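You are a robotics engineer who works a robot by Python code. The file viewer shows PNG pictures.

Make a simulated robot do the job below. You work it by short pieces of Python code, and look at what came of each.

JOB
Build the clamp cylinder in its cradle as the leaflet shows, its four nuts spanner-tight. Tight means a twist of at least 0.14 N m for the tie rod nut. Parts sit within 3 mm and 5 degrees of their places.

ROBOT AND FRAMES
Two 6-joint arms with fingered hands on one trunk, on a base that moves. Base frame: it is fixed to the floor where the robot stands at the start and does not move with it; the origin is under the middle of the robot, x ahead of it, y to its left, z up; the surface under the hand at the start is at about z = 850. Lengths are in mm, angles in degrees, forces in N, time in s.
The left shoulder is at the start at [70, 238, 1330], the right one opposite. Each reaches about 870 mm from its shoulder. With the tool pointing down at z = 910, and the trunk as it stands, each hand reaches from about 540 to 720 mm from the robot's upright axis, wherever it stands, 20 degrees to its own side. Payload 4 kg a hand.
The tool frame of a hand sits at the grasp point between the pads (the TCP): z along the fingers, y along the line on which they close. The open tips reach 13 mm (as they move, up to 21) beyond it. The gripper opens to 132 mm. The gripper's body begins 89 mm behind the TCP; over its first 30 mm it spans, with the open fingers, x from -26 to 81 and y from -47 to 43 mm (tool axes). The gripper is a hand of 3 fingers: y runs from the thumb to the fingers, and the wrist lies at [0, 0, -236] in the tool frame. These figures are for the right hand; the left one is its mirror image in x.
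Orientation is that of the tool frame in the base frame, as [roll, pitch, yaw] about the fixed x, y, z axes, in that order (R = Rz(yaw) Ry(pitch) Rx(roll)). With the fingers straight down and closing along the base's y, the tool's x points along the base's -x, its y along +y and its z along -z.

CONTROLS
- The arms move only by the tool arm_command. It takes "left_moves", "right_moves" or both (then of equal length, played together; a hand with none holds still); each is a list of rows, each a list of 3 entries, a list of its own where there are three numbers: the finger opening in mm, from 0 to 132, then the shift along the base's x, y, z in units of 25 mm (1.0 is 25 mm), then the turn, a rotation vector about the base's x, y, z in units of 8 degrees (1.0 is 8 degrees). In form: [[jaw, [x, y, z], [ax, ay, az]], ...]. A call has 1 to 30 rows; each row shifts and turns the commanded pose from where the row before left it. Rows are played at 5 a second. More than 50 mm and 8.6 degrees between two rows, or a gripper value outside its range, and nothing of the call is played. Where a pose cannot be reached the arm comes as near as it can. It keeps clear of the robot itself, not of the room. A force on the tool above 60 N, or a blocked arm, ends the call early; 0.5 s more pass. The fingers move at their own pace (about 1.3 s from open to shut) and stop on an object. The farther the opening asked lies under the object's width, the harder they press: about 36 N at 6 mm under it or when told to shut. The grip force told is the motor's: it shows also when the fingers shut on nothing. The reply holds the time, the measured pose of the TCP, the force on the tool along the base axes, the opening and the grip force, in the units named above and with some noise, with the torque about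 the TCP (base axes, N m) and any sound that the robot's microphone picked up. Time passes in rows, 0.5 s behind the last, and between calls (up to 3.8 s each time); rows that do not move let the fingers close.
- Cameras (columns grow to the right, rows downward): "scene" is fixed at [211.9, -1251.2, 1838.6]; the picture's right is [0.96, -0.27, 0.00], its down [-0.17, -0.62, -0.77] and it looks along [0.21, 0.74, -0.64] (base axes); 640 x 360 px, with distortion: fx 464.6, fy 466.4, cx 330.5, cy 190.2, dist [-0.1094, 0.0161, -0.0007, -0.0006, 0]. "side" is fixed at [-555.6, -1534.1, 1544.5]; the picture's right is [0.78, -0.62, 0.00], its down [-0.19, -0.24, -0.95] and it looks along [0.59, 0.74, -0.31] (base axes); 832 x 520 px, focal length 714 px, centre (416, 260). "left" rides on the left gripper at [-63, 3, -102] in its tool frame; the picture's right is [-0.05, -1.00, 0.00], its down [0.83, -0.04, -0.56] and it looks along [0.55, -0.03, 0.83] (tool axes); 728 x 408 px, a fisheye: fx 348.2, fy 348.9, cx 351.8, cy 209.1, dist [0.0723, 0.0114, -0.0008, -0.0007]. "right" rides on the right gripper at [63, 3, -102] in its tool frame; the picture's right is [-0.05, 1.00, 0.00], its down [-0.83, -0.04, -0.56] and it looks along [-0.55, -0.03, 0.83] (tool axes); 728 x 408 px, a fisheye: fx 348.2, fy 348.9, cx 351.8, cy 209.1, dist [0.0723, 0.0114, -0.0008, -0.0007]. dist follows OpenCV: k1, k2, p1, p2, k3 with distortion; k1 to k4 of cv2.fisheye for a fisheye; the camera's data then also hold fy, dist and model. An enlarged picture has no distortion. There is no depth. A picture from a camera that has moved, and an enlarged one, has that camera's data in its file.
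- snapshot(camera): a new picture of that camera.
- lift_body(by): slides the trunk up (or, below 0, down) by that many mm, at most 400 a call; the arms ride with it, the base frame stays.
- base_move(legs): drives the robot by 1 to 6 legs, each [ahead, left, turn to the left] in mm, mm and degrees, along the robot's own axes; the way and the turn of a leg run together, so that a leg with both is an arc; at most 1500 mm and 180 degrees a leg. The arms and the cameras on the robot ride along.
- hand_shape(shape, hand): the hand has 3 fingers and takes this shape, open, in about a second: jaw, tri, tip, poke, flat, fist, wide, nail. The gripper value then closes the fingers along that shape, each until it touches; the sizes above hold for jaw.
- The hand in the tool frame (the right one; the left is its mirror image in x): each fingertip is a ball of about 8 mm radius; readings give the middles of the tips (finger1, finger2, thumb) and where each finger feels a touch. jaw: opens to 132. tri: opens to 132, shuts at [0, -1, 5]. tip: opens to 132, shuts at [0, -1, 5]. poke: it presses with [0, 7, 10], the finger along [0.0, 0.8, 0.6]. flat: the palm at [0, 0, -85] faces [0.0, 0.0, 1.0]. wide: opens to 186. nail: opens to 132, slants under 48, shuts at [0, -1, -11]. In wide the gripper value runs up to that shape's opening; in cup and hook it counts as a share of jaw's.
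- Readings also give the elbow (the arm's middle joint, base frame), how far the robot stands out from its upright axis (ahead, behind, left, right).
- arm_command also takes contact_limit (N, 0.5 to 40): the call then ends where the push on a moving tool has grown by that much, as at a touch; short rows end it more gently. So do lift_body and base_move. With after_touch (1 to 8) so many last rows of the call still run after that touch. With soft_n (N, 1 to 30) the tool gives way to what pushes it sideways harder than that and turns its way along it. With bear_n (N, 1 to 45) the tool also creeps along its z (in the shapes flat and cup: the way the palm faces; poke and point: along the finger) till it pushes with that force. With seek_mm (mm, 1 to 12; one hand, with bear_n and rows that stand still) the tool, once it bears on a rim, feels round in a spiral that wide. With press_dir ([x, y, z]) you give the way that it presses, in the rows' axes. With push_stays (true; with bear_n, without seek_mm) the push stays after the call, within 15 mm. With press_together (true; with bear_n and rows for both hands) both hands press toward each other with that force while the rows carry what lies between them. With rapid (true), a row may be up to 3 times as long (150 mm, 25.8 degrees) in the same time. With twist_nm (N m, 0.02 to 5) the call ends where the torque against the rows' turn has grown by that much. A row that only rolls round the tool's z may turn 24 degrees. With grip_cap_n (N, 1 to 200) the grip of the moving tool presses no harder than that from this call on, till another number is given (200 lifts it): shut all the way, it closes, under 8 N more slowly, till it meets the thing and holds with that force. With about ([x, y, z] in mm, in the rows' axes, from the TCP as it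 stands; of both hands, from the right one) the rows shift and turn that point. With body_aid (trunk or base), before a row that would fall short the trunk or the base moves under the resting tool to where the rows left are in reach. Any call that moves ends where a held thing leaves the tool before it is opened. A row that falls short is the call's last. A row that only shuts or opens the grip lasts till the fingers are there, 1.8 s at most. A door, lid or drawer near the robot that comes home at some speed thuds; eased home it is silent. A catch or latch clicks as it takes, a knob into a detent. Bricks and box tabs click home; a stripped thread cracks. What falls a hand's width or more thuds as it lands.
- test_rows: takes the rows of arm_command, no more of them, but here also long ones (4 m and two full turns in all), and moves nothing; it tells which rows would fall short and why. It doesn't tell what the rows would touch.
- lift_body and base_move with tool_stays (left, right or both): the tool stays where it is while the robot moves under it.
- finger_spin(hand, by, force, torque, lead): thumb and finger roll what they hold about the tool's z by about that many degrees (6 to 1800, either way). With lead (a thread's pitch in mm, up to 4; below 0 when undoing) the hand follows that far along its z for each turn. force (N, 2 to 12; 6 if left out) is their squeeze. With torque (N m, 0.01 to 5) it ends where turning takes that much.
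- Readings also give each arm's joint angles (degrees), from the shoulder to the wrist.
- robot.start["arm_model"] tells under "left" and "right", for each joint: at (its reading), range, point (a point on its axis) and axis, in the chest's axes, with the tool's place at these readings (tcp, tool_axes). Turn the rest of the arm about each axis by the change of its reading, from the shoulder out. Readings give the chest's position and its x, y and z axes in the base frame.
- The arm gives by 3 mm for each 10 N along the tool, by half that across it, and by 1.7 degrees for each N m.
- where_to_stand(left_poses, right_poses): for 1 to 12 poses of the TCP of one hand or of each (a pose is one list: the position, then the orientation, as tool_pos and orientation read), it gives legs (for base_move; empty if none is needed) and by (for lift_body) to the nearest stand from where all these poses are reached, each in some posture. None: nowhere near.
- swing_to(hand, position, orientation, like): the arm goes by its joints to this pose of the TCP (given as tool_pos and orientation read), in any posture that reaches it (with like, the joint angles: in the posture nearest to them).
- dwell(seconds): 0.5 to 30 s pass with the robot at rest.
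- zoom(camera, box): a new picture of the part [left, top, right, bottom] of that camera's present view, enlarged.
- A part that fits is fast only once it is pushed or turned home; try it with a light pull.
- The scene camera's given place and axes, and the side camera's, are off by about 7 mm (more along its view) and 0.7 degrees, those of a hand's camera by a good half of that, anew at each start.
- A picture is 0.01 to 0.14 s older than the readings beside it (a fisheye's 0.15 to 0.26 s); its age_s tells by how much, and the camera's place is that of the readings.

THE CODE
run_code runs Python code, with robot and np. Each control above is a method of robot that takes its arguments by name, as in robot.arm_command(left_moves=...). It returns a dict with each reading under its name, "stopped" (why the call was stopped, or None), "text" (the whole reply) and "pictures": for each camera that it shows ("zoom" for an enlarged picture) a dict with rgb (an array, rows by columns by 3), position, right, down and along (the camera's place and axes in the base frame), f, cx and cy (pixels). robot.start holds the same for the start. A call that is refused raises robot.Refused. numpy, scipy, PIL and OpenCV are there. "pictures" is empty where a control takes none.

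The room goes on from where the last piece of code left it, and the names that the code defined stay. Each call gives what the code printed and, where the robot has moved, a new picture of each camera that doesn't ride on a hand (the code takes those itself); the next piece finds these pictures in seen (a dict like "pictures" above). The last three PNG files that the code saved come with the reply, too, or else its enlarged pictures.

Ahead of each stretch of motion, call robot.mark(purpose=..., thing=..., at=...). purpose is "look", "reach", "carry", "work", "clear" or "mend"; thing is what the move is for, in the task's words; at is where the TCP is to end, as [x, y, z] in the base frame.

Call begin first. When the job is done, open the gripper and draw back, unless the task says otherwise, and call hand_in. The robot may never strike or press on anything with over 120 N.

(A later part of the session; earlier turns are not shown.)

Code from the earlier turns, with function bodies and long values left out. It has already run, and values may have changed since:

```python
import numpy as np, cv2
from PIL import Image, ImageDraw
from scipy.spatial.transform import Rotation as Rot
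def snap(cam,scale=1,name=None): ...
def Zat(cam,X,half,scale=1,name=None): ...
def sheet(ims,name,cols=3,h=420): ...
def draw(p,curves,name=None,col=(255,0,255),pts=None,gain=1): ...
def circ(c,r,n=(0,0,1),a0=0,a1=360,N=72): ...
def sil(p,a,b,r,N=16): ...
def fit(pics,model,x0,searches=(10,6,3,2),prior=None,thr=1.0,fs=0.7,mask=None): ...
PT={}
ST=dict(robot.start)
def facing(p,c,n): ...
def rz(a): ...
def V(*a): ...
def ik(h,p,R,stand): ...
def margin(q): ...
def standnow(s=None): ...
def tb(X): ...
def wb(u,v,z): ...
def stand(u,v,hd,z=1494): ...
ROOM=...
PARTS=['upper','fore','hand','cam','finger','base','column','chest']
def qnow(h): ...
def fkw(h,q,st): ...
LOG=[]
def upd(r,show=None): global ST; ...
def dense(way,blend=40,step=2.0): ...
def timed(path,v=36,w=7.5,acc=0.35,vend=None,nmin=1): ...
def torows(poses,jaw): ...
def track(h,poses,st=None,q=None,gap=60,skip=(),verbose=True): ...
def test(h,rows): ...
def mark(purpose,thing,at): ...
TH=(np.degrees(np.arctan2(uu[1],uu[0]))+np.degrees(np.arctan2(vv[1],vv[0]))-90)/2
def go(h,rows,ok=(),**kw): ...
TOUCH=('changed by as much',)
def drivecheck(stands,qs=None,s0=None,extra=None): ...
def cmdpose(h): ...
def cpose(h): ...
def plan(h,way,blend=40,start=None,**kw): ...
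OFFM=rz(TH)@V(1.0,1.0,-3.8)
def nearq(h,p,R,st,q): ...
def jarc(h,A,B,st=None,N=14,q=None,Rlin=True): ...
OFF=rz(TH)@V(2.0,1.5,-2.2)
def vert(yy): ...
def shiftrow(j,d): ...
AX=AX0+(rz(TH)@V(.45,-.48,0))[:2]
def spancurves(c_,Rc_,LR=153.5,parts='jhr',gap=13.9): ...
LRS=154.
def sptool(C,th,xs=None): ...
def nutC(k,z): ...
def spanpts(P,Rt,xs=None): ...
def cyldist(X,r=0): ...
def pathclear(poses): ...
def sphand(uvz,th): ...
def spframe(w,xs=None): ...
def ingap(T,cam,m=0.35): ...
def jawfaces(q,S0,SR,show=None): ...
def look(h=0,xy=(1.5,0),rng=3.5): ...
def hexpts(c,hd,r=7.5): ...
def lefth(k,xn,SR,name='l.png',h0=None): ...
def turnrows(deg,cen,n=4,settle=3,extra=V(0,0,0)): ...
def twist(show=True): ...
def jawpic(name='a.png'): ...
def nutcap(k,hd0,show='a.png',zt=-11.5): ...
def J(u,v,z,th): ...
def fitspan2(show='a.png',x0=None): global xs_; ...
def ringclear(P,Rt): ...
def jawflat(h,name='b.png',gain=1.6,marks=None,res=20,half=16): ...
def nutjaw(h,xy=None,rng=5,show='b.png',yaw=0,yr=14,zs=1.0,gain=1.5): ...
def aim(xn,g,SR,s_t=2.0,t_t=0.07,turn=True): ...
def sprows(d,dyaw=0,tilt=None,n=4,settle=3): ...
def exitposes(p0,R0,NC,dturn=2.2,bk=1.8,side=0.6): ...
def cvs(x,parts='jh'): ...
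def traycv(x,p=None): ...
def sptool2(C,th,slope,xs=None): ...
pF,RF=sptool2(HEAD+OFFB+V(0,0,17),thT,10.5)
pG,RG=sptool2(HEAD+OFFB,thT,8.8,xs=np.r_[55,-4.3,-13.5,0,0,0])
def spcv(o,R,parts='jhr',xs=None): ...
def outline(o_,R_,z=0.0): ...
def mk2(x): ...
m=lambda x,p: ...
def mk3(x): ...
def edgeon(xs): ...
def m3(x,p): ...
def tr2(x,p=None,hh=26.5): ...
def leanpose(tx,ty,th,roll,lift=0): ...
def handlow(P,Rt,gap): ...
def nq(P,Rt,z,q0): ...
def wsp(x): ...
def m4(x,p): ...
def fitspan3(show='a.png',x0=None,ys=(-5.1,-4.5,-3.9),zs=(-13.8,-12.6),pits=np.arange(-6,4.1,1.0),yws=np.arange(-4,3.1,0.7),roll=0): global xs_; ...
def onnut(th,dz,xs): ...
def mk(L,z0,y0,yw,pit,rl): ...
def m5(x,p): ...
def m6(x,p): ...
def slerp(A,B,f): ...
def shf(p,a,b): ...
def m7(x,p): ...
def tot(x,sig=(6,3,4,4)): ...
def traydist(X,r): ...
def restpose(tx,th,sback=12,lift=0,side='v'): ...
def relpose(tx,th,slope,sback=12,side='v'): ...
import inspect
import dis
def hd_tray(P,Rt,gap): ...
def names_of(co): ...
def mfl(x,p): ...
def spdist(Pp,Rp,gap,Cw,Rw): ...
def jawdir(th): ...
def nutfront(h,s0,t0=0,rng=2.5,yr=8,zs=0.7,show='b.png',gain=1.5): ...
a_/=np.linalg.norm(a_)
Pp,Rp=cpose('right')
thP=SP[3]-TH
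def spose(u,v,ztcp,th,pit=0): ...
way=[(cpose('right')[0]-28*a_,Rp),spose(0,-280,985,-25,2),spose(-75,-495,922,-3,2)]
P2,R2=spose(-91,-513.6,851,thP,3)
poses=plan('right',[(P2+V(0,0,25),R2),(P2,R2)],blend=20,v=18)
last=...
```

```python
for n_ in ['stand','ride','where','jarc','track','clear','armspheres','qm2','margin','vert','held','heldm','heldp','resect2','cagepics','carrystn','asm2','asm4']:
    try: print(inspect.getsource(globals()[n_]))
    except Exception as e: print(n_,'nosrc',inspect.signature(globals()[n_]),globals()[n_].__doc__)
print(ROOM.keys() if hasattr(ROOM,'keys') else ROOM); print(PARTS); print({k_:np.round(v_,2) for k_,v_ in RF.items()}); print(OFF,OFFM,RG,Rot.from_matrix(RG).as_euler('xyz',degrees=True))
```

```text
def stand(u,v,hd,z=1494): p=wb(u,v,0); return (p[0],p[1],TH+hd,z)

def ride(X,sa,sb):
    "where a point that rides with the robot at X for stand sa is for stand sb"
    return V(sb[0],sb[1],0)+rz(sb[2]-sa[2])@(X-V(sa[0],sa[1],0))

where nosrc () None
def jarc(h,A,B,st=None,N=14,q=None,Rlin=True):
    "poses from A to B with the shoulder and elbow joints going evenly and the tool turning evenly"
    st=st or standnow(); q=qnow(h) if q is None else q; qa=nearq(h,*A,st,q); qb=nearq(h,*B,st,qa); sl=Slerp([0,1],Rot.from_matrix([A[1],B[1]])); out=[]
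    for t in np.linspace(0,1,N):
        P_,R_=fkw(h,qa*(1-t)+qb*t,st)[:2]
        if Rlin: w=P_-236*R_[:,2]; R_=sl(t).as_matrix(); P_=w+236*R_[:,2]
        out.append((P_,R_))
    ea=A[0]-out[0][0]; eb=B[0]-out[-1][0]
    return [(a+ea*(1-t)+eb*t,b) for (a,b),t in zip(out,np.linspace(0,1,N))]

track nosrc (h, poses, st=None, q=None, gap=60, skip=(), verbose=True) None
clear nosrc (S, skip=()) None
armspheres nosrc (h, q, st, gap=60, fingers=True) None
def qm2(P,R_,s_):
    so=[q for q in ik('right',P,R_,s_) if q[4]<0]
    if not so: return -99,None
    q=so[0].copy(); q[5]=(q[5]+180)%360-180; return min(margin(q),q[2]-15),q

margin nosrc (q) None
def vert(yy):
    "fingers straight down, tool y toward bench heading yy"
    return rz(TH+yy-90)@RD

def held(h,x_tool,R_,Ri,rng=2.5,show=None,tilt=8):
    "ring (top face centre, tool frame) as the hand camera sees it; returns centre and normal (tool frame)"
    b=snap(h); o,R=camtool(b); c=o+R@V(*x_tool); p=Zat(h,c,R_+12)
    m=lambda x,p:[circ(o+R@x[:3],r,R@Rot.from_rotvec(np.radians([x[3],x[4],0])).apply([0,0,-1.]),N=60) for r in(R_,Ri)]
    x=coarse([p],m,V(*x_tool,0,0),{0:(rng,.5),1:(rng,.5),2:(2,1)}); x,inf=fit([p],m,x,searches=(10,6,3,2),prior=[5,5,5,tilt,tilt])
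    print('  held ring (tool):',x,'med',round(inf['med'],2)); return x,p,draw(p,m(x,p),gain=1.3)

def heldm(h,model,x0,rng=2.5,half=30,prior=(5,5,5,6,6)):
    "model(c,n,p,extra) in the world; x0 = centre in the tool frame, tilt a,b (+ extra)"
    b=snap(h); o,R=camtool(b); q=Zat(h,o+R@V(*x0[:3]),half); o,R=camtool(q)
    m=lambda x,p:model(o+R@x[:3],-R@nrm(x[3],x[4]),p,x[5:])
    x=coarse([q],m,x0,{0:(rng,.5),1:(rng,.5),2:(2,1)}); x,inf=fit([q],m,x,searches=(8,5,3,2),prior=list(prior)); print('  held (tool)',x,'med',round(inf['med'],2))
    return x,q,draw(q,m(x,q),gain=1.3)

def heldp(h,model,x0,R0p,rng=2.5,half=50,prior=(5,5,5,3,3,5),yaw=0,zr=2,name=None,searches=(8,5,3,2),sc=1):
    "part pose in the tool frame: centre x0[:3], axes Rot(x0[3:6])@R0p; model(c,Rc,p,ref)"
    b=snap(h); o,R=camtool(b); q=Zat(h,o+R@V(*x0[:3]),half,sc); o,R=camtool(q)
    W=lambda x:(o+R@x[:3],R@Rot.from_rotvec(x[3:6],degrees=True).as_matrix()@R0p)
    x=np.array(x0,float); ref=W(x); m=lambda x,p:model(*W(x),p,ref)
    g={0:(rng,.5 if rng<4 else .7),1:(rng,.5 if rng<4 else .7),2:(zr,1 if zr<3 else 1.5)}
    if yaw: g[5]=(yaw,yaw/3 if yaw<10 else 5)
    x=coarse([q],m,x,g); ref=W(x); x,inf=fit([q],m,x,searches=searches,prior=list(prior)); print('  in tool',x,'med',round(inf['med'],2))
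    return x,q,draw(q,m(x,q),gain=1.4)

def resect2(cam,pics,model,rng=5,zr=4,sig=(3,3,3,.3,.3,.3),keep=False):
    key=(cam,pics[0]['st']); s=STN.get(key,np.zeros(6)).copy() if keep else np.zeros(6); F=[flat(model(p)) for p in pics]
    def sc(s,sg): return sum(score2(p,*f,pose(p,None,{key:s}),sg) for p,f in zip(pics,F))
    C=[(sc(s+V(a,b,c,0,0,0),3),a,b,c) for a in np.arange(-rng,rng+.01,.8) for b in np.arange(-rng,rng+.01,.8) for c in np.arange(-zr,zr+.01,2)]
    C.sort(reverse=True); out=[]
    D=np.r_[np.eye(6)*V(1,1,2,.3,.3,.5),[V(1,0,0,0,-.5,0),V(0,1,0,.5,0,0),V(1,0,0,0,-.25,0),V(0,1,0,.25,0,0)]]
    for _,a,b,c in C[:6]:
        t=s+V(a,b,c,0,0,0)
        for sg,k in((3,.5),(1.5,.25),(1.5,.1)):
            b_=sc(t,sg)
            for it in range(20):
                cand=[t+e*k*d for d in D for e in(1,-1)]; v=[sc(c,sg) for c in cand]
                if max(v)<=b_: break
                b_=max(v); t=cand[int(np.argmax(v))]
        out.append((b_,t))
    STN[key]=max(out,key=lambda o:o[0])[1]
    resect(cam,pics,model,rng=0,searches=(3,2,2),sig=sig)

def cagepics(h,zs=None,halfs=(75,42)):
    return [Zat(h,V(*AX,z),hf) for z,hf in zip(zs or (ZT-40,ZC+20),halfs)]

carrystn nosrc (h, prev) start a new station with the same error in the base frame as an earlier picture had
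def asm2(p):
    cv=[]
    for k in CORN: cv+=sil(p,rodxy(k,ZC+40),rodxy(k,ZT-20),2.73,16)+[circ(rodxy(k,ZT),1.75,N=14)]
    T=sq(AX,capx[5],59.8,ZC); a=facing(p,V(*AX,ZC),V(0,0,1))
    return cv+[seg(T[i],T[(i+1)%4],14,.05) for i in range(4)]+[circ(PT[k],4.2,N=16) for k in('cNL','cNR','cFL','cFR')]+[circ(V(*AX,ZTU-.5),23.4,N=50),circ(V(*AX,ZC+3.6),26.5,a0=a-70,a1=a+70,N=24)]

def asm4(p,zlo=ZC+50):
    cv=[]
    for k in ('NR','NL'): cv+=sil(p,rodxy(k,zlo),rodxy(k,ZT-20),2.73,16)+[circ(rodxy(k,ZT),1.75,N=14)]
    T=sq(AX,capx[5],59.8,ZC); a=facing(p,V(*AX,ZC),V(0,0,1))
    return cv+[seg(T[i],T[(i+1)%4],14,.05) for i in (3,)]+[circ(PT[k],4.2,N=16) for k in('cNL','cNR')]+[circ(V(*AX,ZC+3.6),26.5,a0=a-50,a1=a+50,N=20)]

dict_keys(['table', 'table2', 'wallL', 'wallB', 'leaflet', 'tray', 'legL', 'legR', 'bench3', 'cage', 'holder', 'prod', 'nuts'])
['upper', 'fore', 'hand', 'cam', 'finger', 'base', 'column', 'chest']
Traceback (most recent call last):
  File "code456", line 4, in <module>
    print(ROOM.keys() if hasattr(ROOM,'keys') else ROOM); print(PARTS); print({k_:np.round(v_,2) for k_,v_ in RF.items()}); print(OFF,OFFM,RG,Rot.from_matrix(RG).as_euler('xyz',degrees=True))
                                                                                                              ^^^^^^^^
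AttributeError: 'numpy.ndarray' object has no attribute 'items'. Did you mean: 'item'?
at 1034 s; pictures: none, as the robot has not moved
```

```python
print(RF)
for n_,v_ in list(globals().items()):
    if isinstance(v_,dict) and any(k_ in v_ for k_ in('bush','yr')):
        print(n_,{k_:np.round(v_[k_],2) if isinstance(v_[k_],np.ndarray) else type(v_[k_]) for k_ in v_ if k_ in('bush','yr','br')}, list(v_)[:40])
print(OFF,OFFM,Rot.from_matrix(RG).as_euler('xyz',degrees=True)); print(ROOM)
a=Zat('side',wb(130,510,865),110,1,'a.png'); b=Zat('scene',wb(130,510,865),110,1,'b.png')
```

```text
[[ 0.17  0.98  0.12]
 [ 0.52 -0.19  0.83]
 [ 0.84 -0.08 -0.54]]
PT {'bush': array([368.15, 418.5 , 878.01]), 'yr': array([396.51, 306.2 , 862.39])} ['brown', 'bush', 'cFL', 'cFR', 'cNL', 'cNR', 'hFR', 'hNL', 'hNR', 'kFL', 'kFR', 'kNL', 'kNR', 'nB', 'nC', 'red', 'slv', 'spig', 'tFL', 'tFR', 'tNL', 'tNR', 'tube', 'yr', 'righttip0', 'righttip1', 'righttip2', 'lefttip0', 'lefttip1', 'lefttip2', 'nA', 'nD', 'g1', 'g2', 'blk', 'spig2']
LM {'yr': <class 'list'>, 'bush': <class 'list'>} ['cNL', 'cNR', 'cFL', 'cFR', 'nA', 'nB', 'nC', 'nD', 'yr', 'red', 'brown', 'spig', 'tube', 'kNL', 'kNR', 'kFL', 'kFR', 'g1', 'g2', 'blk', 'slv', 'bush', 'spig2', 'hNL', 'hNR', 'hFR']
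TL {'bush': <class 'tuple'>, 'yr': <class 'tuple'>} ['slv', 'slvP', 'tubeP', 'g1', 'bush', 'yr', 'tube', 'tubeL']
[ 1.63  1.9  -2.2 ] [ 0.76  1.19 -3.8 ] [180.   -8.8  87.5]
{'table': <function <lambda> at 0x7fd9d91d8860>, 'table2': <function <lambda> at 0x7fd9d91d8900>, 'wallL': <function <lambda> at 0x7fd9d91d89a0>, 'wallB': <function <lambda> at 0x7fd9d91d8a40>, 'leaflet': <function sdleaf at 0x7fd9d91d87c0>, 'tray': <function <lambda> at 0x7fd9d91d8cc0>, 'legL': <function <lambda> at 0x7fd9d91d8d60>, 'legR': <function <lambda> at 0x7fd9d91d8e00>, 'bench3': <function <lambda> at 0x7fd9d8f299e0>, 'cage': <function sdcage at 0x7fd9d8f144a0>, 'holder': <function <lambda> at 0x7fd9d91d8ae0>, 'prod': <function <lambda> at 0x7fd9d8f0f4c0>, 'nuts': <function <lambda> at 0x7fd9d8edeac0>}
at 1034 s; pictures: a.png, b.png
```

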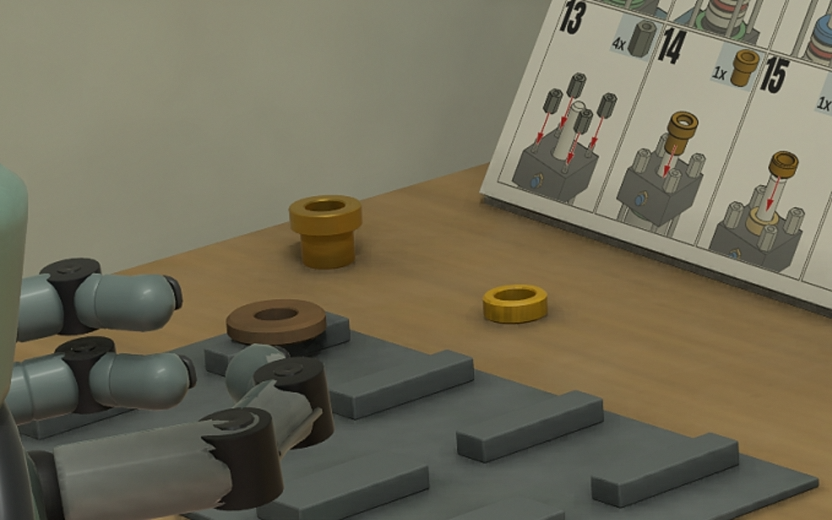

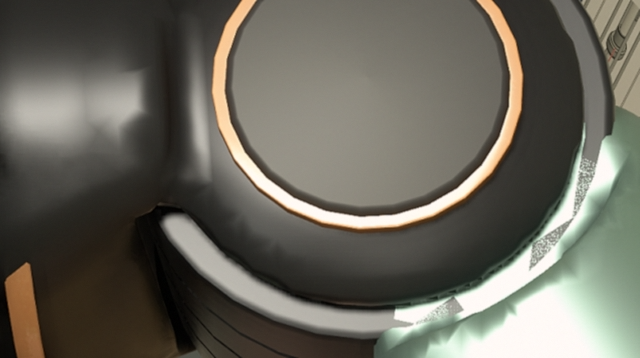

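```python
BU=np.r_[PT['bush'][:2],878.5]; YR=np.r_[PT['yr'][:2],861.8]
print(tb(BU),tb(YR))
def qleft(P,R_,s_):
    try: so=ik('left',P,R_,s_)
    except Exception: return -99,None
    best=(-99,None)
    for q in so:
        q=np.array(q,float).copy()
        if q[4]>0: continue
        m=min(margin(q),q[2]-15)
        if m>best[0]: best=(m,q)
    return best
print(qnow('left'),qnow('right'))
res=[]
for u in (-460,-500,-540):
  for v in (240,280,320,360):
    for hd in (-90,-80,-70,-60,-50):
      for z in (1492,):
        s_=stand(u,v,hd,z); ms=[]; qs_=[]
        for P_ in (BU-V(0,0,9),YR-V(0,0,9),V(AX[0],AX[1],1035),V(AX[0],AX[1],1100)):
            m,q=qleft(P_,vert(hd+90),s_)
            if q is not None: m=min(margin(np.r_[q[:5],0]),q[2]-15)
            ms.append(m); qs_.append(q)
        res.append((min(ms),u,v,hd,z,np.round(ms),qs_))
res.sort(key=lambda r:-r[0])
for r_ in res[:14]: print(r_[:6],[None if q is None else np.round(q).astype(int).tolist() for q in r_[6]][::2])
```

```text
[128.83 566.14 878.5 ] [132.21 450.37 861.8 ]
[-10.5  10.9  83.2 113.5 -72.6 -20.1] [-52.6  31.4 105.6  20.  -50.8  -6.7]
(11.019716382590502, -540, 360, -80, 1492, array([14., 20., 18., 11.])) [[-52, 52, 40, 127, -37, 2], [9, 40, 88, 40, -97, 89]]
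(10.631901731100868, -500, 240, -70, 1492, array([18., 17., 14., 11.])) [[-48, 51, 34, 127, -40, -1], [-3, 36, 107, 37, -101, 100]]
(np.float64(9.382837923988252), -540, 320, -80, 1492, array([ 9., 19., 23., 19.])) [[-45, 48, 24, 130, -44, -11], [-1, 48, 95, 48, -92, 94]]
(8.719515350508146, -500, 280, -80, 1492, array([11.,  9., 28., 29.])) [[-55, 46, 33, 138, -39, -15], [-14, 55, 108, 53, -87, 104]]
(5.444249774602653, -500, 320, -80, 1492, array([ 5.,  9., 19., 17.])) [[-61, 49, 46, 135, -32, -4], [-3, 44, 101, 44, -96, 98]]
(5.334517709252154, -540, 320, -50, 1492, array([33., 34.,  7.,  5.])) [[-11, 51, 48, 67, -56, 51], [35, -4, 64, -3, -99, 92]]
(4.909302172532364, -540, 280, -70, 1492, array([12., 29., 13.,  5.])) [[-37, 53, 27, 117, -45, 3], [8, 33, 95, 33, -102, 93]]
(4.241210214249747, -540, 360, -60, 1492, array([37., 40., 15.,  4.])) [[-29, 56, 53, 83, -47, 47], [33, 6, 67, 5, -100, 88]]
(4.090850798801535, -540, 360, -50, 1492, array([37., 35.,  5.,  4.])) [[-9, 49, 52, 61, -59, 57], [43, -6, 50, -4, -93, 94]]
(3.4189617922953914, -460, 240, -70, 1492, array([ 5.,  8., 10.,  3.])) [[-61, 52, 50, 131, -30, 3], [-4, 30, 113, 31, -105, 101]]
(2.827342192514479, -500, 360, -80, 1492, array([ 3., 11., 15.,  9.])) [[-63, 53, 55, 129, -27, 8], [7, 36, 94, 37, -100, 93]]
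(2.5561459150183623, -540, 360, -70, 1492, array([21., 35., 12.,  3.])) [[-45, 57, 49, 106, -38, 28], [23, 21, 79, 20, -103, 86]]
(2.3778742940522335, -540, 320, -70, 1492, array([23., 31., 12.,  2.])) [[-43, 55, 41, 113, -40, 16], [16, 26, 88, 26, -103, 89]]
(1.8645438068076299, -500, 320, -50, 1492, array([42., 48.,  3.,  2.])) [[-24, 54, 61, 70, -52, 61], [30, -8, 72, -7, -102, 93]]
at 1034 s; pictures: none, as the robot has not moved
```

```python
st=standnow()
def rob(X,s_): return V(s_[0],s_[1],0)+rz(s_[2])@np.asarray(X,float)
def parkR(X,hdg,dn,s_):
    z_=rz(s_[2]+hdg)@V(np.cos(np.radians(dn)),0,-np.sin(np.radians(dn))); y_=np.cross(z_,V(0,0,1)); y_/=np.linalg.norm(y_); x_=np.cross(y_,z_)
    return rob(X,s_),np.c_[x_,y_,z_]
for X,hdg,dn in (((400,-130,1090),70,0),((380,-100,1090),70,10),((360,-90,1050),70,20),((350,-90,1000),75,25),((380,-120,1000),60,30)):
    Pk,Rk=parkR(X,hdg,dn,st)
    so=ik('right',Pk,Rk,st); print(X,hdg,dn,[np.round(q).astype(int).tolist() for q in so])
sF=stand(-500,245,-70,1492)
for yy in (-49,-30,0,20):
    print(yy,[np.round(qleft(P_,vert(yy),sF)[1]).astype(int).tolist() for P_ in (BU-V(0,0,9),YR-V(0,0,9),V(AX[0],AX[1],1035),V(AX[0],AX[1],1100))])
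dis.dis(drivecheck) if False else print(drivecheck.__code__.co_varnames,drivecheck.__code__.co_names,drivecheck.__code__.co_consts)
```

```text
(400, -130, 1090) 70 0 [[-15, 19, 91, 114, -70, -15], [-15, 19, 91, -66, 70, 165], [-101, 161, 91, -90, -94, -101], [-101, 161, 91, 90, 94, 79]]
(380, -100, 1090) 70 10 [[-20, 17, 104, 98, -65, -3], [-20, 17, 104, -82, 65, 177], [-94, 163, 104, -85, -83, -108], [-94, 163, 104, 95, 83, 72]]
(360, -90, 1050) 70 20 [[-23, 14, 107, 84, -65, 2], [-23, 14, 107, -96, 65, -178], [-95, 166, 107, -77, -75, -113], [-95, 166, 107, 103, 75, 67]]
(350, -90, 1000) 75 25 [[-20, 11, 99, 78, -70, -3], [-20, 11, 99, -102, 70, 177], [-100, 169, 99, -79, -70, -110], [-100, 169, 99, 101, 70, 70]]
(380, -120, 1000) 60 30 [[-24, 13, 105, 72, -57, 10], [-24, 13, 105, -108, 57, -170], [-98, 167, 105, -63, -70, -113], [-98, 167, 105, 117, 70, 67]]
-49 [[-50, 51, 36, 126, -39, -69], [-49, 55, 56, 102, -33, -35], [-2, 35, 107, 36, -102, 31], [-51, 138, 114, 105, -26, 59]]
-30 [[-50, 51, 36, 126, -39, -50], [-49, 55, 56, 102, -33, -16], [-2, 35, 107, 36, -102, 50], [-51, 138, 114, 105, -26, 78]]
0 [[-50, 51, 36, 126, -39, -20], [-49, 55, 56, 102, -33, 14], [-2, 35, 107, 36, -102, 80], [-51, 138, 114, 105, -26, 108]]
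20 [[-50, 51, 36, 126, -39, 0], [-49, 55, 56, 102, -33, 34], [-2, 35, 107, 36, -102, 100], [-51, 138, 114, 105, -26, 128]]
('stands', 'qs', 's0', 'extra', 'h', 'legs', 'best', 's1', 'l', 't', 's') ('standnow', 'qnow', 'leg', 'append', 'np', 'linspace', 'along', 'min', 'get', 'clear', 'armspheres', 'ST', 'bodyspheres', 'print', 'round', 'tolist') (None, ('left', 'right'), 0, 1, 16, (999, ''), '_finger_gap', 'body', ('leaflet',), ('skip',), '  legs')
at 1034 s; pictures: none, as the robot has not moved
```

```python
Pk,Rk=parkR((385,-115,1080),70,2,st)
Pp,Rp=cpose('right')
A_=(Pp+V(0,0,28),Rp)
arc=jarc('right',A_,(Pk,Rk),st,N=10)
poses=timed(dense([(Pp,Rp)]+arc,15),v=40)
Q=track('right',poses,gap=34); qk=Q[-1]; print(tb(Pk),qk)
rowsP=torows(poses,34); test('right',rowsP)
for way in ([stand(-600,-100,75),stand(-580,170,10),sF],[stand(-610,60,60),sF],[stand(-600,120,50),sF],[stand(-570,150,20),sF],[stand(-600,170,72),sF]):
    print([(tb(V(s_[0],s_[1],0))[:2].round().tolist(),round(s_[2]-TH)) for s_ in way])
    drivecheck([(s_[0],s_[1],s_[2],1492) for s_ in way],{'left':qnow('left'),'right':qk})
```

```text
16 rows; q min [-55.  17.  93.  20. -69. -20.] max [-17.  36. 111. 110. -51.  -3.] end [-17.  17.  93. 110. -69. -14.] margin 11.4 max step 8.4 clear (53, 'legR/finger')
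[-194.44 -152.65 1080.  ] [-17.45  17.42  93.47 110.44 -69.09 -14.37]
  test: every row is in reach
right fingertips at the last pose, as now bent (base frame): [[224.0, -346.0, 1092.0], [224.0, -348.0, 1068.0], [213.0, -371.0, 1080.0]]
[([-600.0, -100.0], 75), ([-580.0, 170.0], 10), ([-500.0, 245.0], -70)]
  legs [[304.2, 267.9, 5.8], [208.1, 195.9, -65.0], [34.5, 114.0, -80.0]] {'left': (15, 'cage/fore'), 'right': (54, 'cage/fore'), 'body': (68, 'bench3/base')}
[([-610.0, 60.0], 60), ([-500.0, 245.0], -70)]
  legs [[407.2, 383.2, -9.2], [117.0, 242.7, -130.0]] {'left': (15, 'cage/fore'), 'right': (45, 'cage/fore'), 'body': (72, 'bench3/base')}
[([-600.0, 120.0], 50), ([-500.0, 245.0], -70)]
  legs [[430.7, 440.6, -19.2], [92.8, 169.9, -120.0]] {'left': (15, 'cage/fore'), 'right': (46, 'cage/fore'), 'body': (73, 'legR/base')}
[([-570.0, 150.0], 20), ([-500.0, 245.0], -70)]
  legs [[353.8, 551.7, -49.2], [25.9, 128.5, -90.0]] {'left': (15, 'cage/fore'), 'right': (96, 'cage/finger'), 'body': (73, 'legR/base')}
[([-600.0, 170.0], 72), ([-500.0, 245.0], -70)]
  legs [[551.7, 365.4, 2.8], [132.8, 96.0, -142.0]] {'left': (-17, 'wallL/fore'), 'right': (20, 'cage/fore'), 'body': (73, 'legR/base')}
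at 1034 s; pictures: scene, side
```

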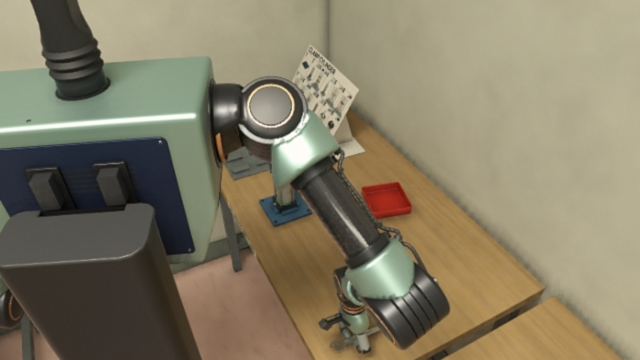

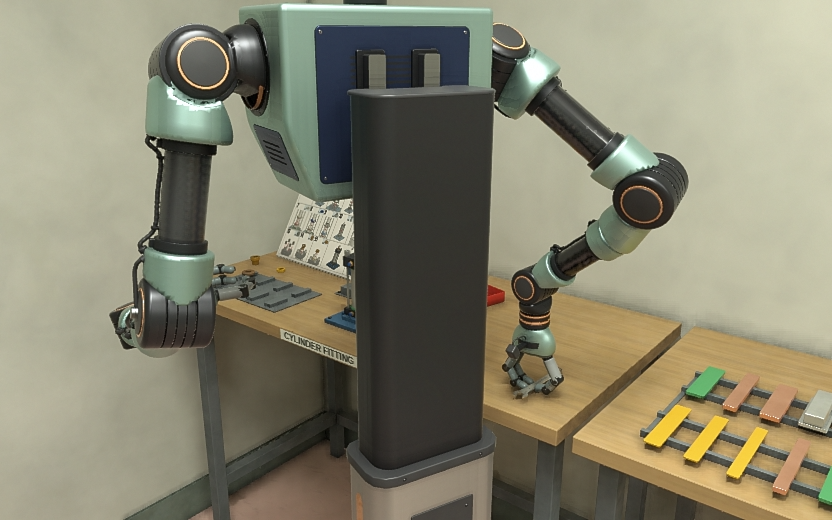

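```python
qL0=qnow('left'); qLb=np.array([-50,51,36,126,-39,-40.])
def inrob(P_,s_): return rz(-s_[2])@(P_-V(s_[0],s_[1],0))
for qq in [qL0*(1-f_)+qLb*f_ for f_ in (0.25,0.4)]+[np.array(q_,float) for q_ in ((-35,15,105,110,-55,-25),(-40,20,105,100,-45,-25),(-45,20,110,90,-35,-25),(-40,12,100,115,-50,-25))]:
    P_,R_=fkw('left',qq,st)[:2]
    print(qq.round(),'tcp',inrob(P_,st).round(),'z',(rz(-st[2])@R_[:,2]).round(2))
    for way in ([stand(-580,110,10),sF],):
        drivecheck([(s_[0],s_[1],s_[2],1492) for s_ in way],{'left':qq,'right':qk})
```

```text
[-20.  21.  71. 117. -64. -25.] tcp [337. 200. 931.] z [ 0.49 -0.84 -0.24]
  legs [[273.9, 563.0, -59.2], [1.9, 170.4, -80.0]] {'left': (61, 'table/cam'), 'right': (100, 'cage/finger'), 'body': (73, 'legR/base')}
[-26.  27.  64. 118. -59. -28.] tcp [261. 283. 861.] z [ 0.48 -0.74 -0.47]
  legs [[273.9, 563.0, -59.2], [1.9, 170.4, -80.0]] {'left': (27, 'table/hand'), 'right': (100, 'cage/finger'), 'body': (73, 'legR/base')}
[-35.  15. 105. 110. -55. -25.] tcp [ 322.  106. 1060.] z [ 0.51 -0.85 -0.11]
  legs [[273.9, 563.0, -59.2], [1.9, 170.4, -80.0]] {'left': (80, 'bench3/upper'), 'right': (100, 'cage/finger'), 'body': (73, 'legR/base')}
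[-40.  20. 105. 100. -45. -25.] tcp [294. 151. 990.] z [ 0.53 -0.76 -0.38]
  legs [[273.9, 563.0, -59.2], [1.9, 170.4, -80.0]] {'left': (49, 'bench3/upper'), 'right': (100, 'cage/finger'), 'body': (73, 'legR/base')}
[-45.  20. 110.  90. -35. -25.] tcp [286. 171. 978.] z [ 0.59 -0.64 -0.5 ]
  legs [[273.9, 563.0, -59.2], [1.9, 170.4, -80.0]] {'left': (34, 'bench3/upper'), 'right': (100, 'cage/finger'), 'body': (73, 'legR/base')}
[-40.  12. 100. 115. -50. -25.] tcp [ 294.  118. 1013.] z [ 0.62 -0.77 -0.16]
  legs [[273.9, 563.0, -59.2], [1.9, 170.4, -80.0]] {'left': (72, 'bench3/upper'), 'right': (100, 'cage/finger'), 'body': (73, 'legR/base')}
at 1034 s; pictures: none, as the robot has not moved
```

```python
def margins(s_,yy=-30):
    out=[]
    for P_,q0 in ((BU-V(0,0,9),(-50,51,36,126,-39,-50)),(YR-V(0,0,9),(-49,55,56,102,-33,-16)),(V(AX[0],AX[1],1035),(-2,35,107,36,-102,50)),(V(AX[0],AX[1],1095),(-2,45,107,46,-102,50))):
        try: out.append(np.round(nearq('left',P_,vert(yy),s_,np.array(q0,float))).astype(int).tolist())
        except Exception: out.append(None)
    return out
for fin in ((-540,350,-79),(-535,335,-77),(-525,320,-78),(-520,300,-77)):
    s_=stand(*fin,1492); print(fin,margins(s_))
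    for mid in ((-570,130,5),(-560,160,0),(-550,190,-15)):
        drivecheck([stand(*mid,1492),s_],{'left':qL0,'right':qk})
```

```text
(-540, 350, -79) [[-51, 52, 39, 126, -38, -39], [-45, 55, 51, 102, -36, -11], [8, 40, 89, 40, -98, 49], [10, 45, 96, 46, -104, 53]]
  legs [[272.2, 589.5, -64.2], [-118.8, 212.3, -84.0]] {'left': (100, 'cage/fore'), 'right': (68, 'bench3/upper'), 'body': (73, 'legR/base')}
  legs [[275.2, 626.2, -69.2], [-114.3, 172.7, -79.0]] {'left': (99, 'cage/fore'), 'right': (70, 'bench3/upper'), 'body': (73, 'legR/base')}
  legs [[221.7, 701.2, -84.2], [-116.1, 122.7, -64.0]] {'left': (92, 'cage/finger'), 'right': (72, 'bench3/upper'), 'body': (73, 'legR/base')}
(-535, 335, -77) [[-51, 52, 39, 125, -38, -39], [-45, 55, 53, 100, -36, -10], [8, 37, 91, 38, -99, 48], [10, 43, 98, 44, -106, 53]]
  legs [[272.2, 589.5, -64.2], [-100.5, 203.3, -82.0]] {'left': (86, 'cage/fore'), 'right': (77, 'bench3/upper'), 'body': (73, 'legR/base')}
  legs [[275.2, 626.2, -69.2], [-96.5, 164.6, -77.0]] {'left': (86, 'cage/fore'), 'right': (79, 'bench3/upper'), 'body': (73, 'legR/base')}
  legs [[221.7, 701.2, -84.2], [-98.6, 117.1, -62.0]] {'left': (85, 'cage/fore'), 'right': (80, 'bench3/upper'), 'body': (73, 'legR/base')}
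(-525, 320, -78) [[-53, 51, 38, 129, -37, -44], [-49, 55, 54, 105, -33, -13], [2, 42, 96, 42, -97, 52], [4, 49, 103, 50, -102, 58]]
  legs [[272.2, 589.5, -64.2], [-84.0, 196.2, -83.0]] {'left': (73, 'cage/fore'), 'right': (86, 'bench3/upper'), 'body': (73, 'legR/base')}
  legs [[275.2, 626.2, -69.2], [-79.5, 158.3, -78.0]] {'left': (72, 'cage/fore'), 'right': (87, 'bench3/upper'), 'body': (73, 'legR/base')}
  legs [[221.7, 701.2, -84.2], [-81.1, 113.2, -63.0]] {'left': (70, 'cage/fore'), 'right': (88, 'bench3/upper'), 'body': (73, 'legR/base')}
(-520, 300, -77) [[-52, 50, 36, 130, -39, -47], [-50, 54, 54, 107, -33, -16], [-1, 43, 100, 43, -96, 54], [1, 51, 106, 52, -101, 60]]
  legs [[272.2, 589.5, -64.2], [-64.9, 182.1, -82.0]] {'left': (60, 'cage/fore'), 'right': (93, 'bench3/upper'), 'body': (73, 'legR/base')}
  legs [[275.2, 626.2, -69.2], [-60.3, 145.1, -77.0]] {'left': (58, 'cage/fore'), 'right': (95, 'bench3/upper'), 'body': (73, 'legR/base')}
  legs [[221.7, 701.2, -84.2], [-61.2, 102.9, -62.0]] {'left': (57, 'cage/fore'), 'right': (95, 'bench3/upper'), 'body': (73, 'legR/base')}
at 1034 s; pictures: none, as the robot has not moved
```

```python
mark('clear','let go of the spanner and draw back',Pk)
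rows=[[14,[0,0,0],[0,0,0]],[22,[0,0,0],[0,0,0]],[34,[0,0,0],[0,0,0]],[34,[0,0,0],[0,0,0]]]+rowsP
r=go('right',rows,ok=())
a=Zat('side',wb(-20,-515,858),130,1,'a.png')
cv_=spancurves(wb(-91.2,-513.6,859),vert(thP+90),LRS,parts='jhr')
b=Zat('scene',wb(-20,-515,858),130,1); Image.fromarray(np.asarray(draw(b,cv_))).save('b.png')
```

```text
t=1040.3 right tb=[-194.31 -150.8  1081.9 ] pos=[207.9, -351.4, 1081.9] ori=[174.0, -88.2, 157.7] F=[0.3, 0.4, -0.7] T=[0.01, 0.01, 0.0] gap=34.7 grip=0.1 q=[-18.  18.  95. 111. -69. -14.]
   stopped: None | right joints allow a turn about the tool's z of: [180.0, -150.0]
at 1040 s; pictures: scene, side, a.png, b.png
```

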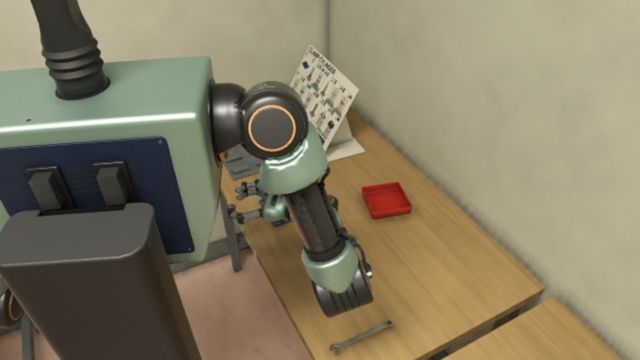

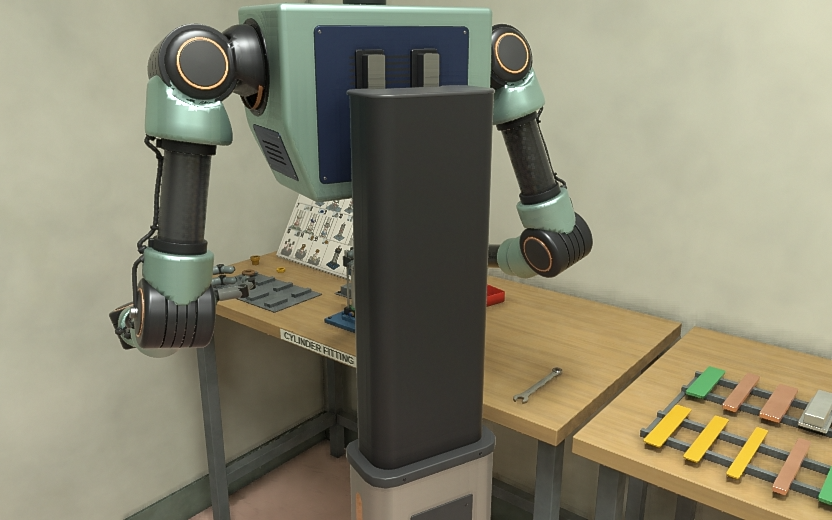

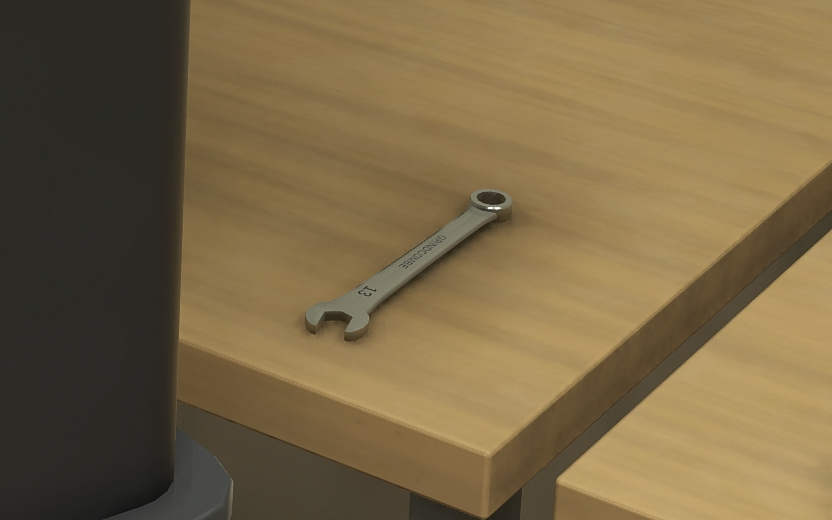

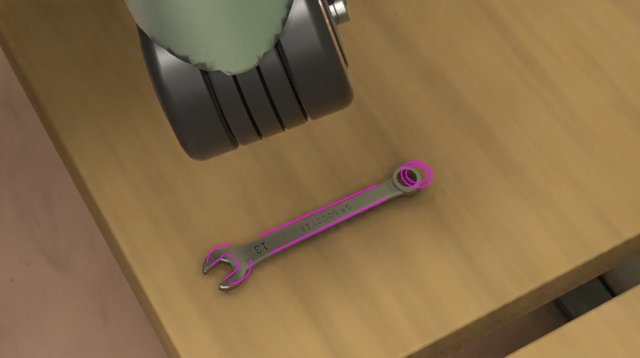

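```python
sF=stand(-535,335,-77,1492)
legs=drivecheck([stand(-560,160,0,1492),sF])
mark('reach','brass bush',BU-V(0,0,8))
r=robot.base_move(legs=[[float(a_) for a_ in l_] for l_ in legs]); upd(r)
st=standnow(); print(r['stopped'],tb(V(st[0],st[1],0)),st[2]-TH,st[3],r.get('heard'),r.get('cut short'))
print(margins(st))
```

```text
legs [[275.2, 626.2, -69.2], [-96.5, 164.6, -77.0]] {'left': (86, 'cage/fore'), 'right': (76, 'bench3/upper'), 'body': (73, 'legR/base')}
   stopped: None | cut short: leg 1
None [-559.69  336.88    0.  ] -75.40436362170405 1491.6 None leg 1
[[-39, 52, 28, 118, -45, -43], [-35, 54, 44, 97, -42, -15], [13, 36, 86, 35, -99, 43], [15, 40, 92, 41, -106, 47]]
at 1047 s; pictures: scene, side
```

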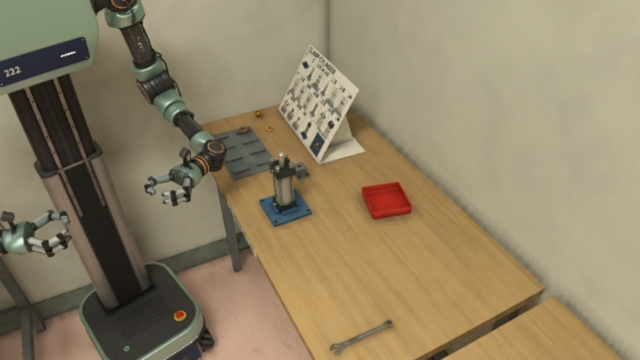

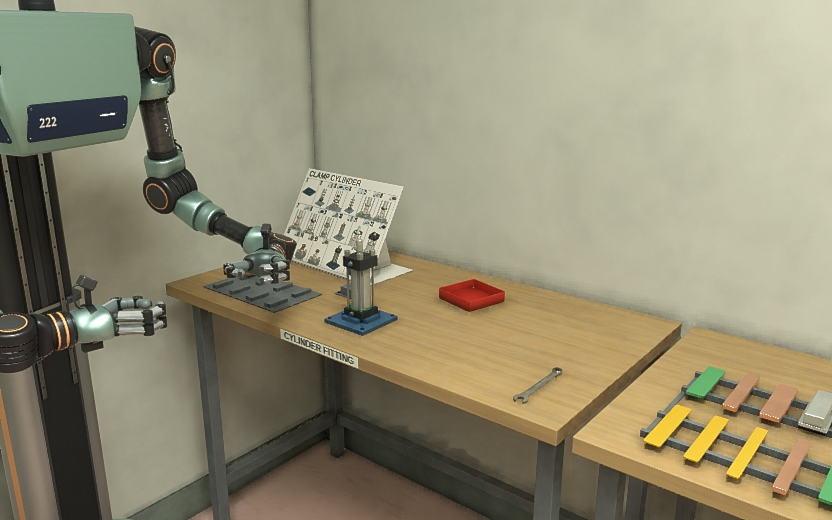

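```python
print([l_ for l_ in r['text'].split('\n') if 'cut' in l_ or 'bump' in l_])
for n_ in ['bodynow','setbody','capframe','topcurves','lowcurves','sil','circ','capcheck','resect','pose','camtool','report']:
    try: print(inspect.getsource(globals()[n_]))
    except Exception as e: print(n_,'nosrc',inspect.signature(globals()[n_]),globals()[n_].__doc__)
cA=V(AX[0],AX[1],1030)
qS=Zat('side',cA,55); qC=Zat('scene',cA,55); qR=Zat('right',cA,55)
sheet([qS,qC,qR],'a.png',3,440)
```

```text
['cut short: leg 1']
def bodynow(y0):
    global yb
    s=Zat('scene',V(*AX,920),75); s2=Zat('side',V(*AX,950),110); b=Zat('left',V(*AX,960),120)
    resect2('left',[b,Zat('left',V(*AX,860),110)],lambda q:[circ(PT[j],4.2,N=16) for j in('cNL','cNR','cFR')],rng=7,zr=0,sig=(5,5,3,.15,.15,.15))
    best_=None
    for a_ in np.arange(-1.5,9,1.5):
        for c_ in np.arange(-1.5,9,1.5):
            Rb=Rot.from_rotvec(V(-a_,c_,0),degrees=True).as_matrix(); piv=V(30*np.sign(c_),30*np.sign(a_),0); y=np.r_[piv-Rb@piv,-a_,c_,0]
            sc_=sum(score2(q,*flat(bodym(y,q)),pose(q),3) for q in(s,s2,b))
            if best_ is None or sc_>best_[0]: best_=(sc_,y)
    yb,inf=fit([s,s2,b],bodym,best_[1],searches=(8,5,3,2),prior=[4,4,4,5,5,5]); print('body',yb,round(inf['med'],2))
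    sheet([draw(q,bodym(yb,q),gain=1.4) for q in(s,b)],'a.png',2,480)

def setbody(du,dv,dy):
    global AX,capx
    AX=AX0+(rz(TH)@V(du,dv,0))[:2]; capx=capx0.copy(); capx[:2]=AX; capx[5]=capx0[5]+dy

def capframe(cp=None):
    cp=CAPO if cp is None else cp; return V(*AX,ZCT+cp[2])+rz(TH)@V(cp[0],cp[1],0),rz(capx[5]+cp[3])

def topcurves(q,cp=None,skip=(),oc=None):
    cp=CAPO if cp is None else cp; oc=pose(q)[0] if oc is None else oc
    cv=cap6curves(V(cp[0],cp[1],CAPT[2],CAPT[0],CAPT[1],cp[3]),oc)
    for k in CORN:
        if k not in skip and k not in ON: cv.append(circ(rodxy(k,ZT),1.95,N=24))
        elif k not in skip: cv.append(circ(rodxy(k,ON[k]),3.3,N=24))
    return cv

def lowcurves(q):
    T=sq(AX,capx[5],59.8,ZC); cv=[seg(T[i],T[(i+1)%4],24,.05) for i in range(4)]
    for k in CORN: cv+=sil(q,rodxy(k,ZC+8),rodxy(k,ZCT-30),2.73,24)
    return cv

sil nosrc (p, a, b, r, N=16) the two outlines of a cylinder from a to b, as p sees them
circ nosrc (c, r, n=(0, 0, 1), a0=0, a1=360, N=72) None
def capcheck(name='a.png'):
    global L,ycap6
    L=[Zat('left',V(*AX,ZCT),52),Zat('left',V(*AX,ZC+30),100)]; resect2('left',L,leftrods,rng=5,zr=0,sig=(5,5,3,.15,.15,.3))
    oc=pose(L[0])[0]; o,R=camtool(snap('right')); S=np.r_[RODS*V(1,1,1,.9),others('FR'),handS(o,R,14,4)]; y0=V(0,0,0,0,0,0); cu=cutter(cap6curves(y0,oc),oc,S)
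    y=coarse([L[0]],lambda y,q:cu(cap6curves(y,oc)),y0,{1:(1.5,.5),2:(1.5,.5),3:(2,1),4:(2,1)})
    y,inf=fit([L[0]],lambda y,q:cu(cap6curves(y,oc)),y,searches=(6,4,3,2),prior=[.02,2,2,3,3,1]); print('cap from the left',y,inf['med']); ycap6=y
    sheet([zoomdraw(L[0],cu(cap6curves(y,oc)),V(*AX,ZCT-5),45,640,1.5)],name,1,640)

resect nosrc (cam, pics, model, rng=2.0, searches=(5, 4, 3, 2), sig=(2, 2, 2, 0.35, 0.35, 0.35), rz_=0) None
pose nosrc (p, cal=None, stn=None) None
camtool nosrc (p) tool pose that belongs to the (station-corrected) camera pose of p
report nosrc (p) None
at 1047 s; pictures: a.png
```

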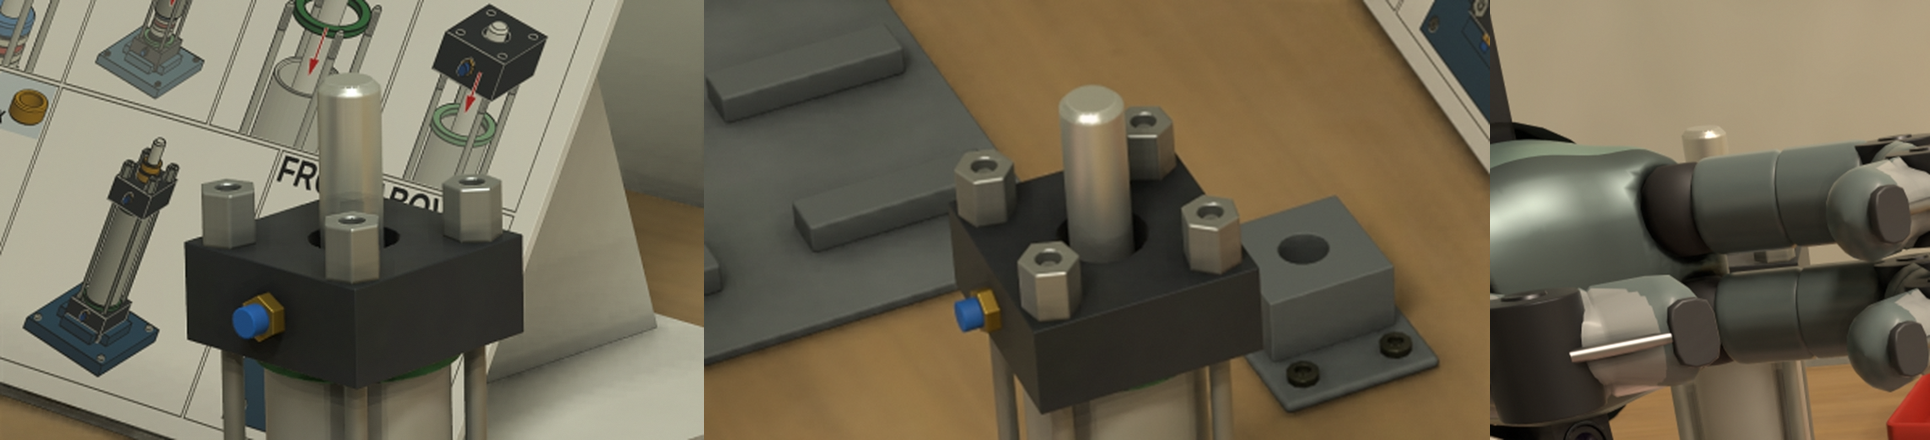

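```python
def bushm(c,n,p,ex=()):
    c=np.asarray(c,float); n=np.asarray(n,float); a=facing(p,c,n)
    return [circ(c,14.8,n,N=60),circ(c,8.4,n,N=40),circ(c-n*8.2,14.8,n,a0=a-80,a1=a+80,N=24),circ(c-n*24.5,10.6,n,a0=a-80,a1=a+80,N=20)]+sil(p,c-n*1,c-n*7.2,14.8,8)+sil(p,c-n*17,c-n*23.5,10.6,8)
def wipm(c,n,p,ex=()):
    c=np.asarray(c,float); n=np.asarray(n,float); a=facing(p,c,n)
    return [circ(c,13,n,N=60),circ(c,8.3,n,N=40),circ(c-n*7.8,13,n,a0=a-80,a1=a+80,N=24)]+sil(p,c-n*1,c-n*6.8,13,8)
ims_=[]
UP=V(0,0,1)
for nm_,mod_,X_ in (('bush',bushm,BU),('yr',wipm,YR)):
    A_=Zat('side',X_-V(0,0,8),30); B_=Zat('scene',X_-V(0,0,8),30)
    y_,inf=fit([A_,B_],lambda y,q:mod_(y,UP,q),X_.copy(),searches=(6,4,3,2),prior=[3,3,1]); print(nm_,tb(y_),inf['med'])
    ims_+=[draw(q,mod_(y_,UP,q)) for q in(A_,B_)]
sheet(ims_,'a.png',2,360)
RF={'bush':np.r_[BU,0,0,14.8,8.4,8.2],'yr':np.r_[YR,0,0,13,8.3,7.8]}
Rg=vert(-30); Pb=BU-Rg@V(1,.5,-5.6)+OFFM
A0=cpose('left')
arc=jarc('left',A0,(Pb+V(0,0,75),Rg),st,N=12)
print([tb(p_).round().tolist() for p_,_ in arc])
ps=timed(dense(arc+[(Pb+V(0,0,15),Rg)],25),v=42); Q=track('left',ps,gap=40)
```

```text
bush [127.72 563.7  878.37] 0.5224360678579332
yr [131.38 449.55 862.1 ] 0.6161688495927027
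[[-363.0, -49.0, 1080.0], [-335.0, 5.0, 1016.0], [-303.0, 65.0, 962.0], [-267.0, 129.0, 919.0], [-226.0, 196.0, 887.0], [-181.0, 263.0, 868.0], [-134.0, 328.0, 859.0], [-83.0, 389.0, 861.0], [-30.0, 444.0, 872.0], [23.0, 493.0, 891.0], [77.0, 534.0, 915.0], [129.0, 567.0, 944.0]]
  25 rows; q min [-74.  11.  36. 114. -73. -47.] max [-10.  67.  82. 154. -33. -20.] end [-47.  55.  36. 123. -42. -39.] margin -7.9 max step 13.8 clear (51, 'leaflet/finger')
at 1047 s; pictures: scene, side, a.png
```

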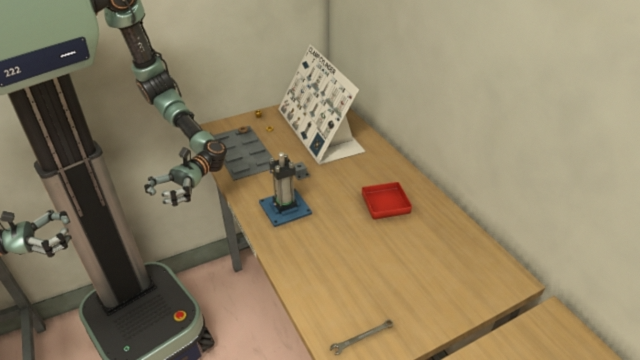

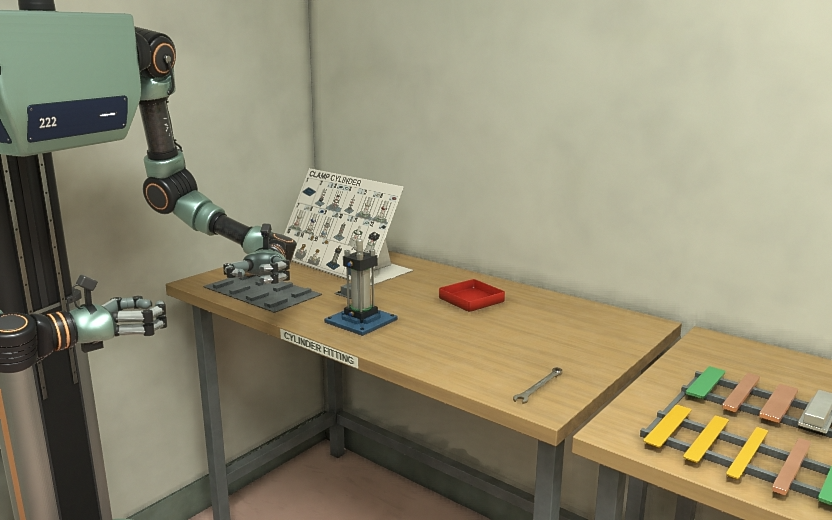

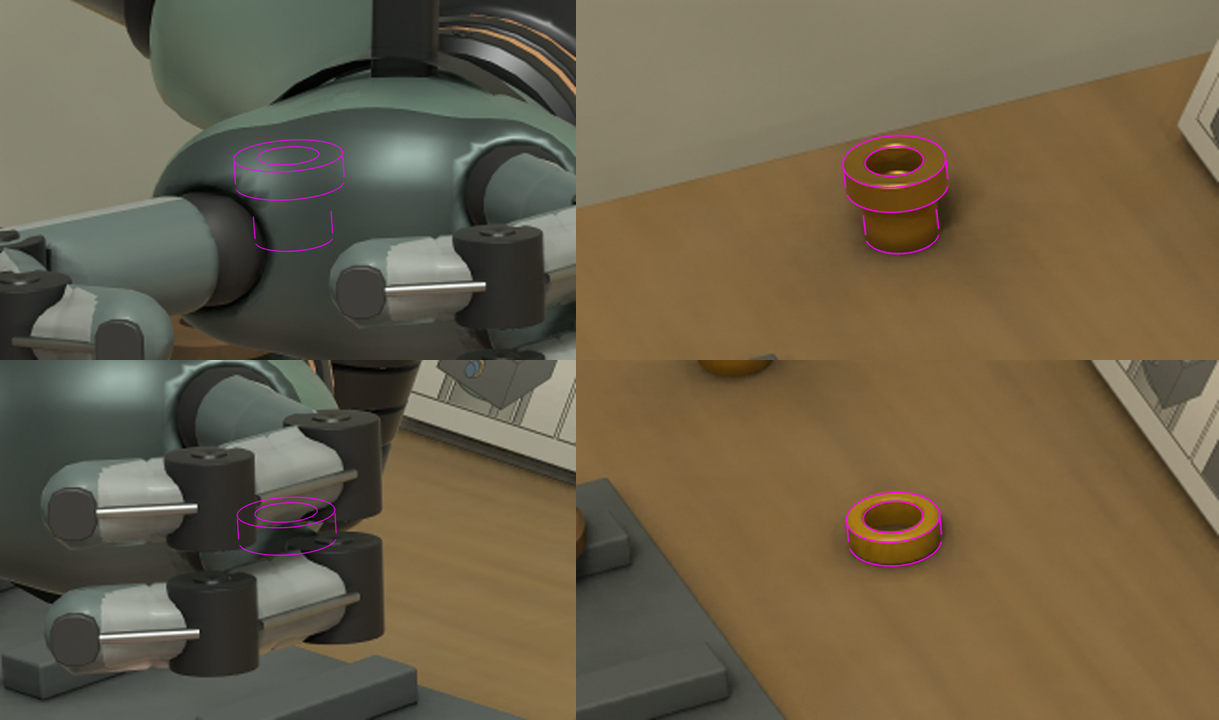

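```python
def wpath(A,B,mid,N=14,fr=0.7):
    wa=A[0]-236*A[1][:,2]; wbb=B[0]-236*B[1][:,2]; out=[]
    for t in np.linspace(0,1,N):
        w_=(1-t)**2*wa+2*t*(1-t)*mid+t*t*wbb; f_=min(1,t/fr); f_=f_*(2-f_)*0.5+f_*0.5 if f_<1 else 1
        R_=slerp(A[1],B[1],f_); out.append((w_+236*R_[:,2],R_))
    return out
for mid in (wb(-20,260,1200),wb(20,280,1230),wb(40,330,1220)):
  for fr in (0.7,0.9):
    arc=wpath(A0,(Pb+V(0,0,60),Rg),mid,fr=fr)
    ps=timed(dense(arc+[(Pb+V(0,0,15),Rg)],25),v=42); print(tb(mid),fr,'min z',min(p_[2] for p_,_ in arc).round()); Q=track('left',ps,gap=40)
```

```text
[ -20.  260. 1200.] 0.7 min z 929.0
  unreachable at 15 [-35.98 288.12 930.09]
[ -20.  260. 1200.] 0.9 min z 929.0
  unreachable at 13 [-69.93 255.84 947.21]
[  20.  280. 1230.] 0.7 min z 929.0
  unreachable at 13 [-58.9  242.15 946.06]
[  20.  280. 1230.] 0.9 min z 929.0
  unreachable at 12 [-81.87 224.73 967.11]
[  40.  330. 1220.] 0.7 min z 929.0
  unreachable at 13 [-60.63 252.22 941.8 ]
[  40.  330. 1220.] 0.9 min z 929.0
  unreachable at 11 [-96.54 218.89 966.85]
at 1047 s; pictures: none, as the robot has not moved
```

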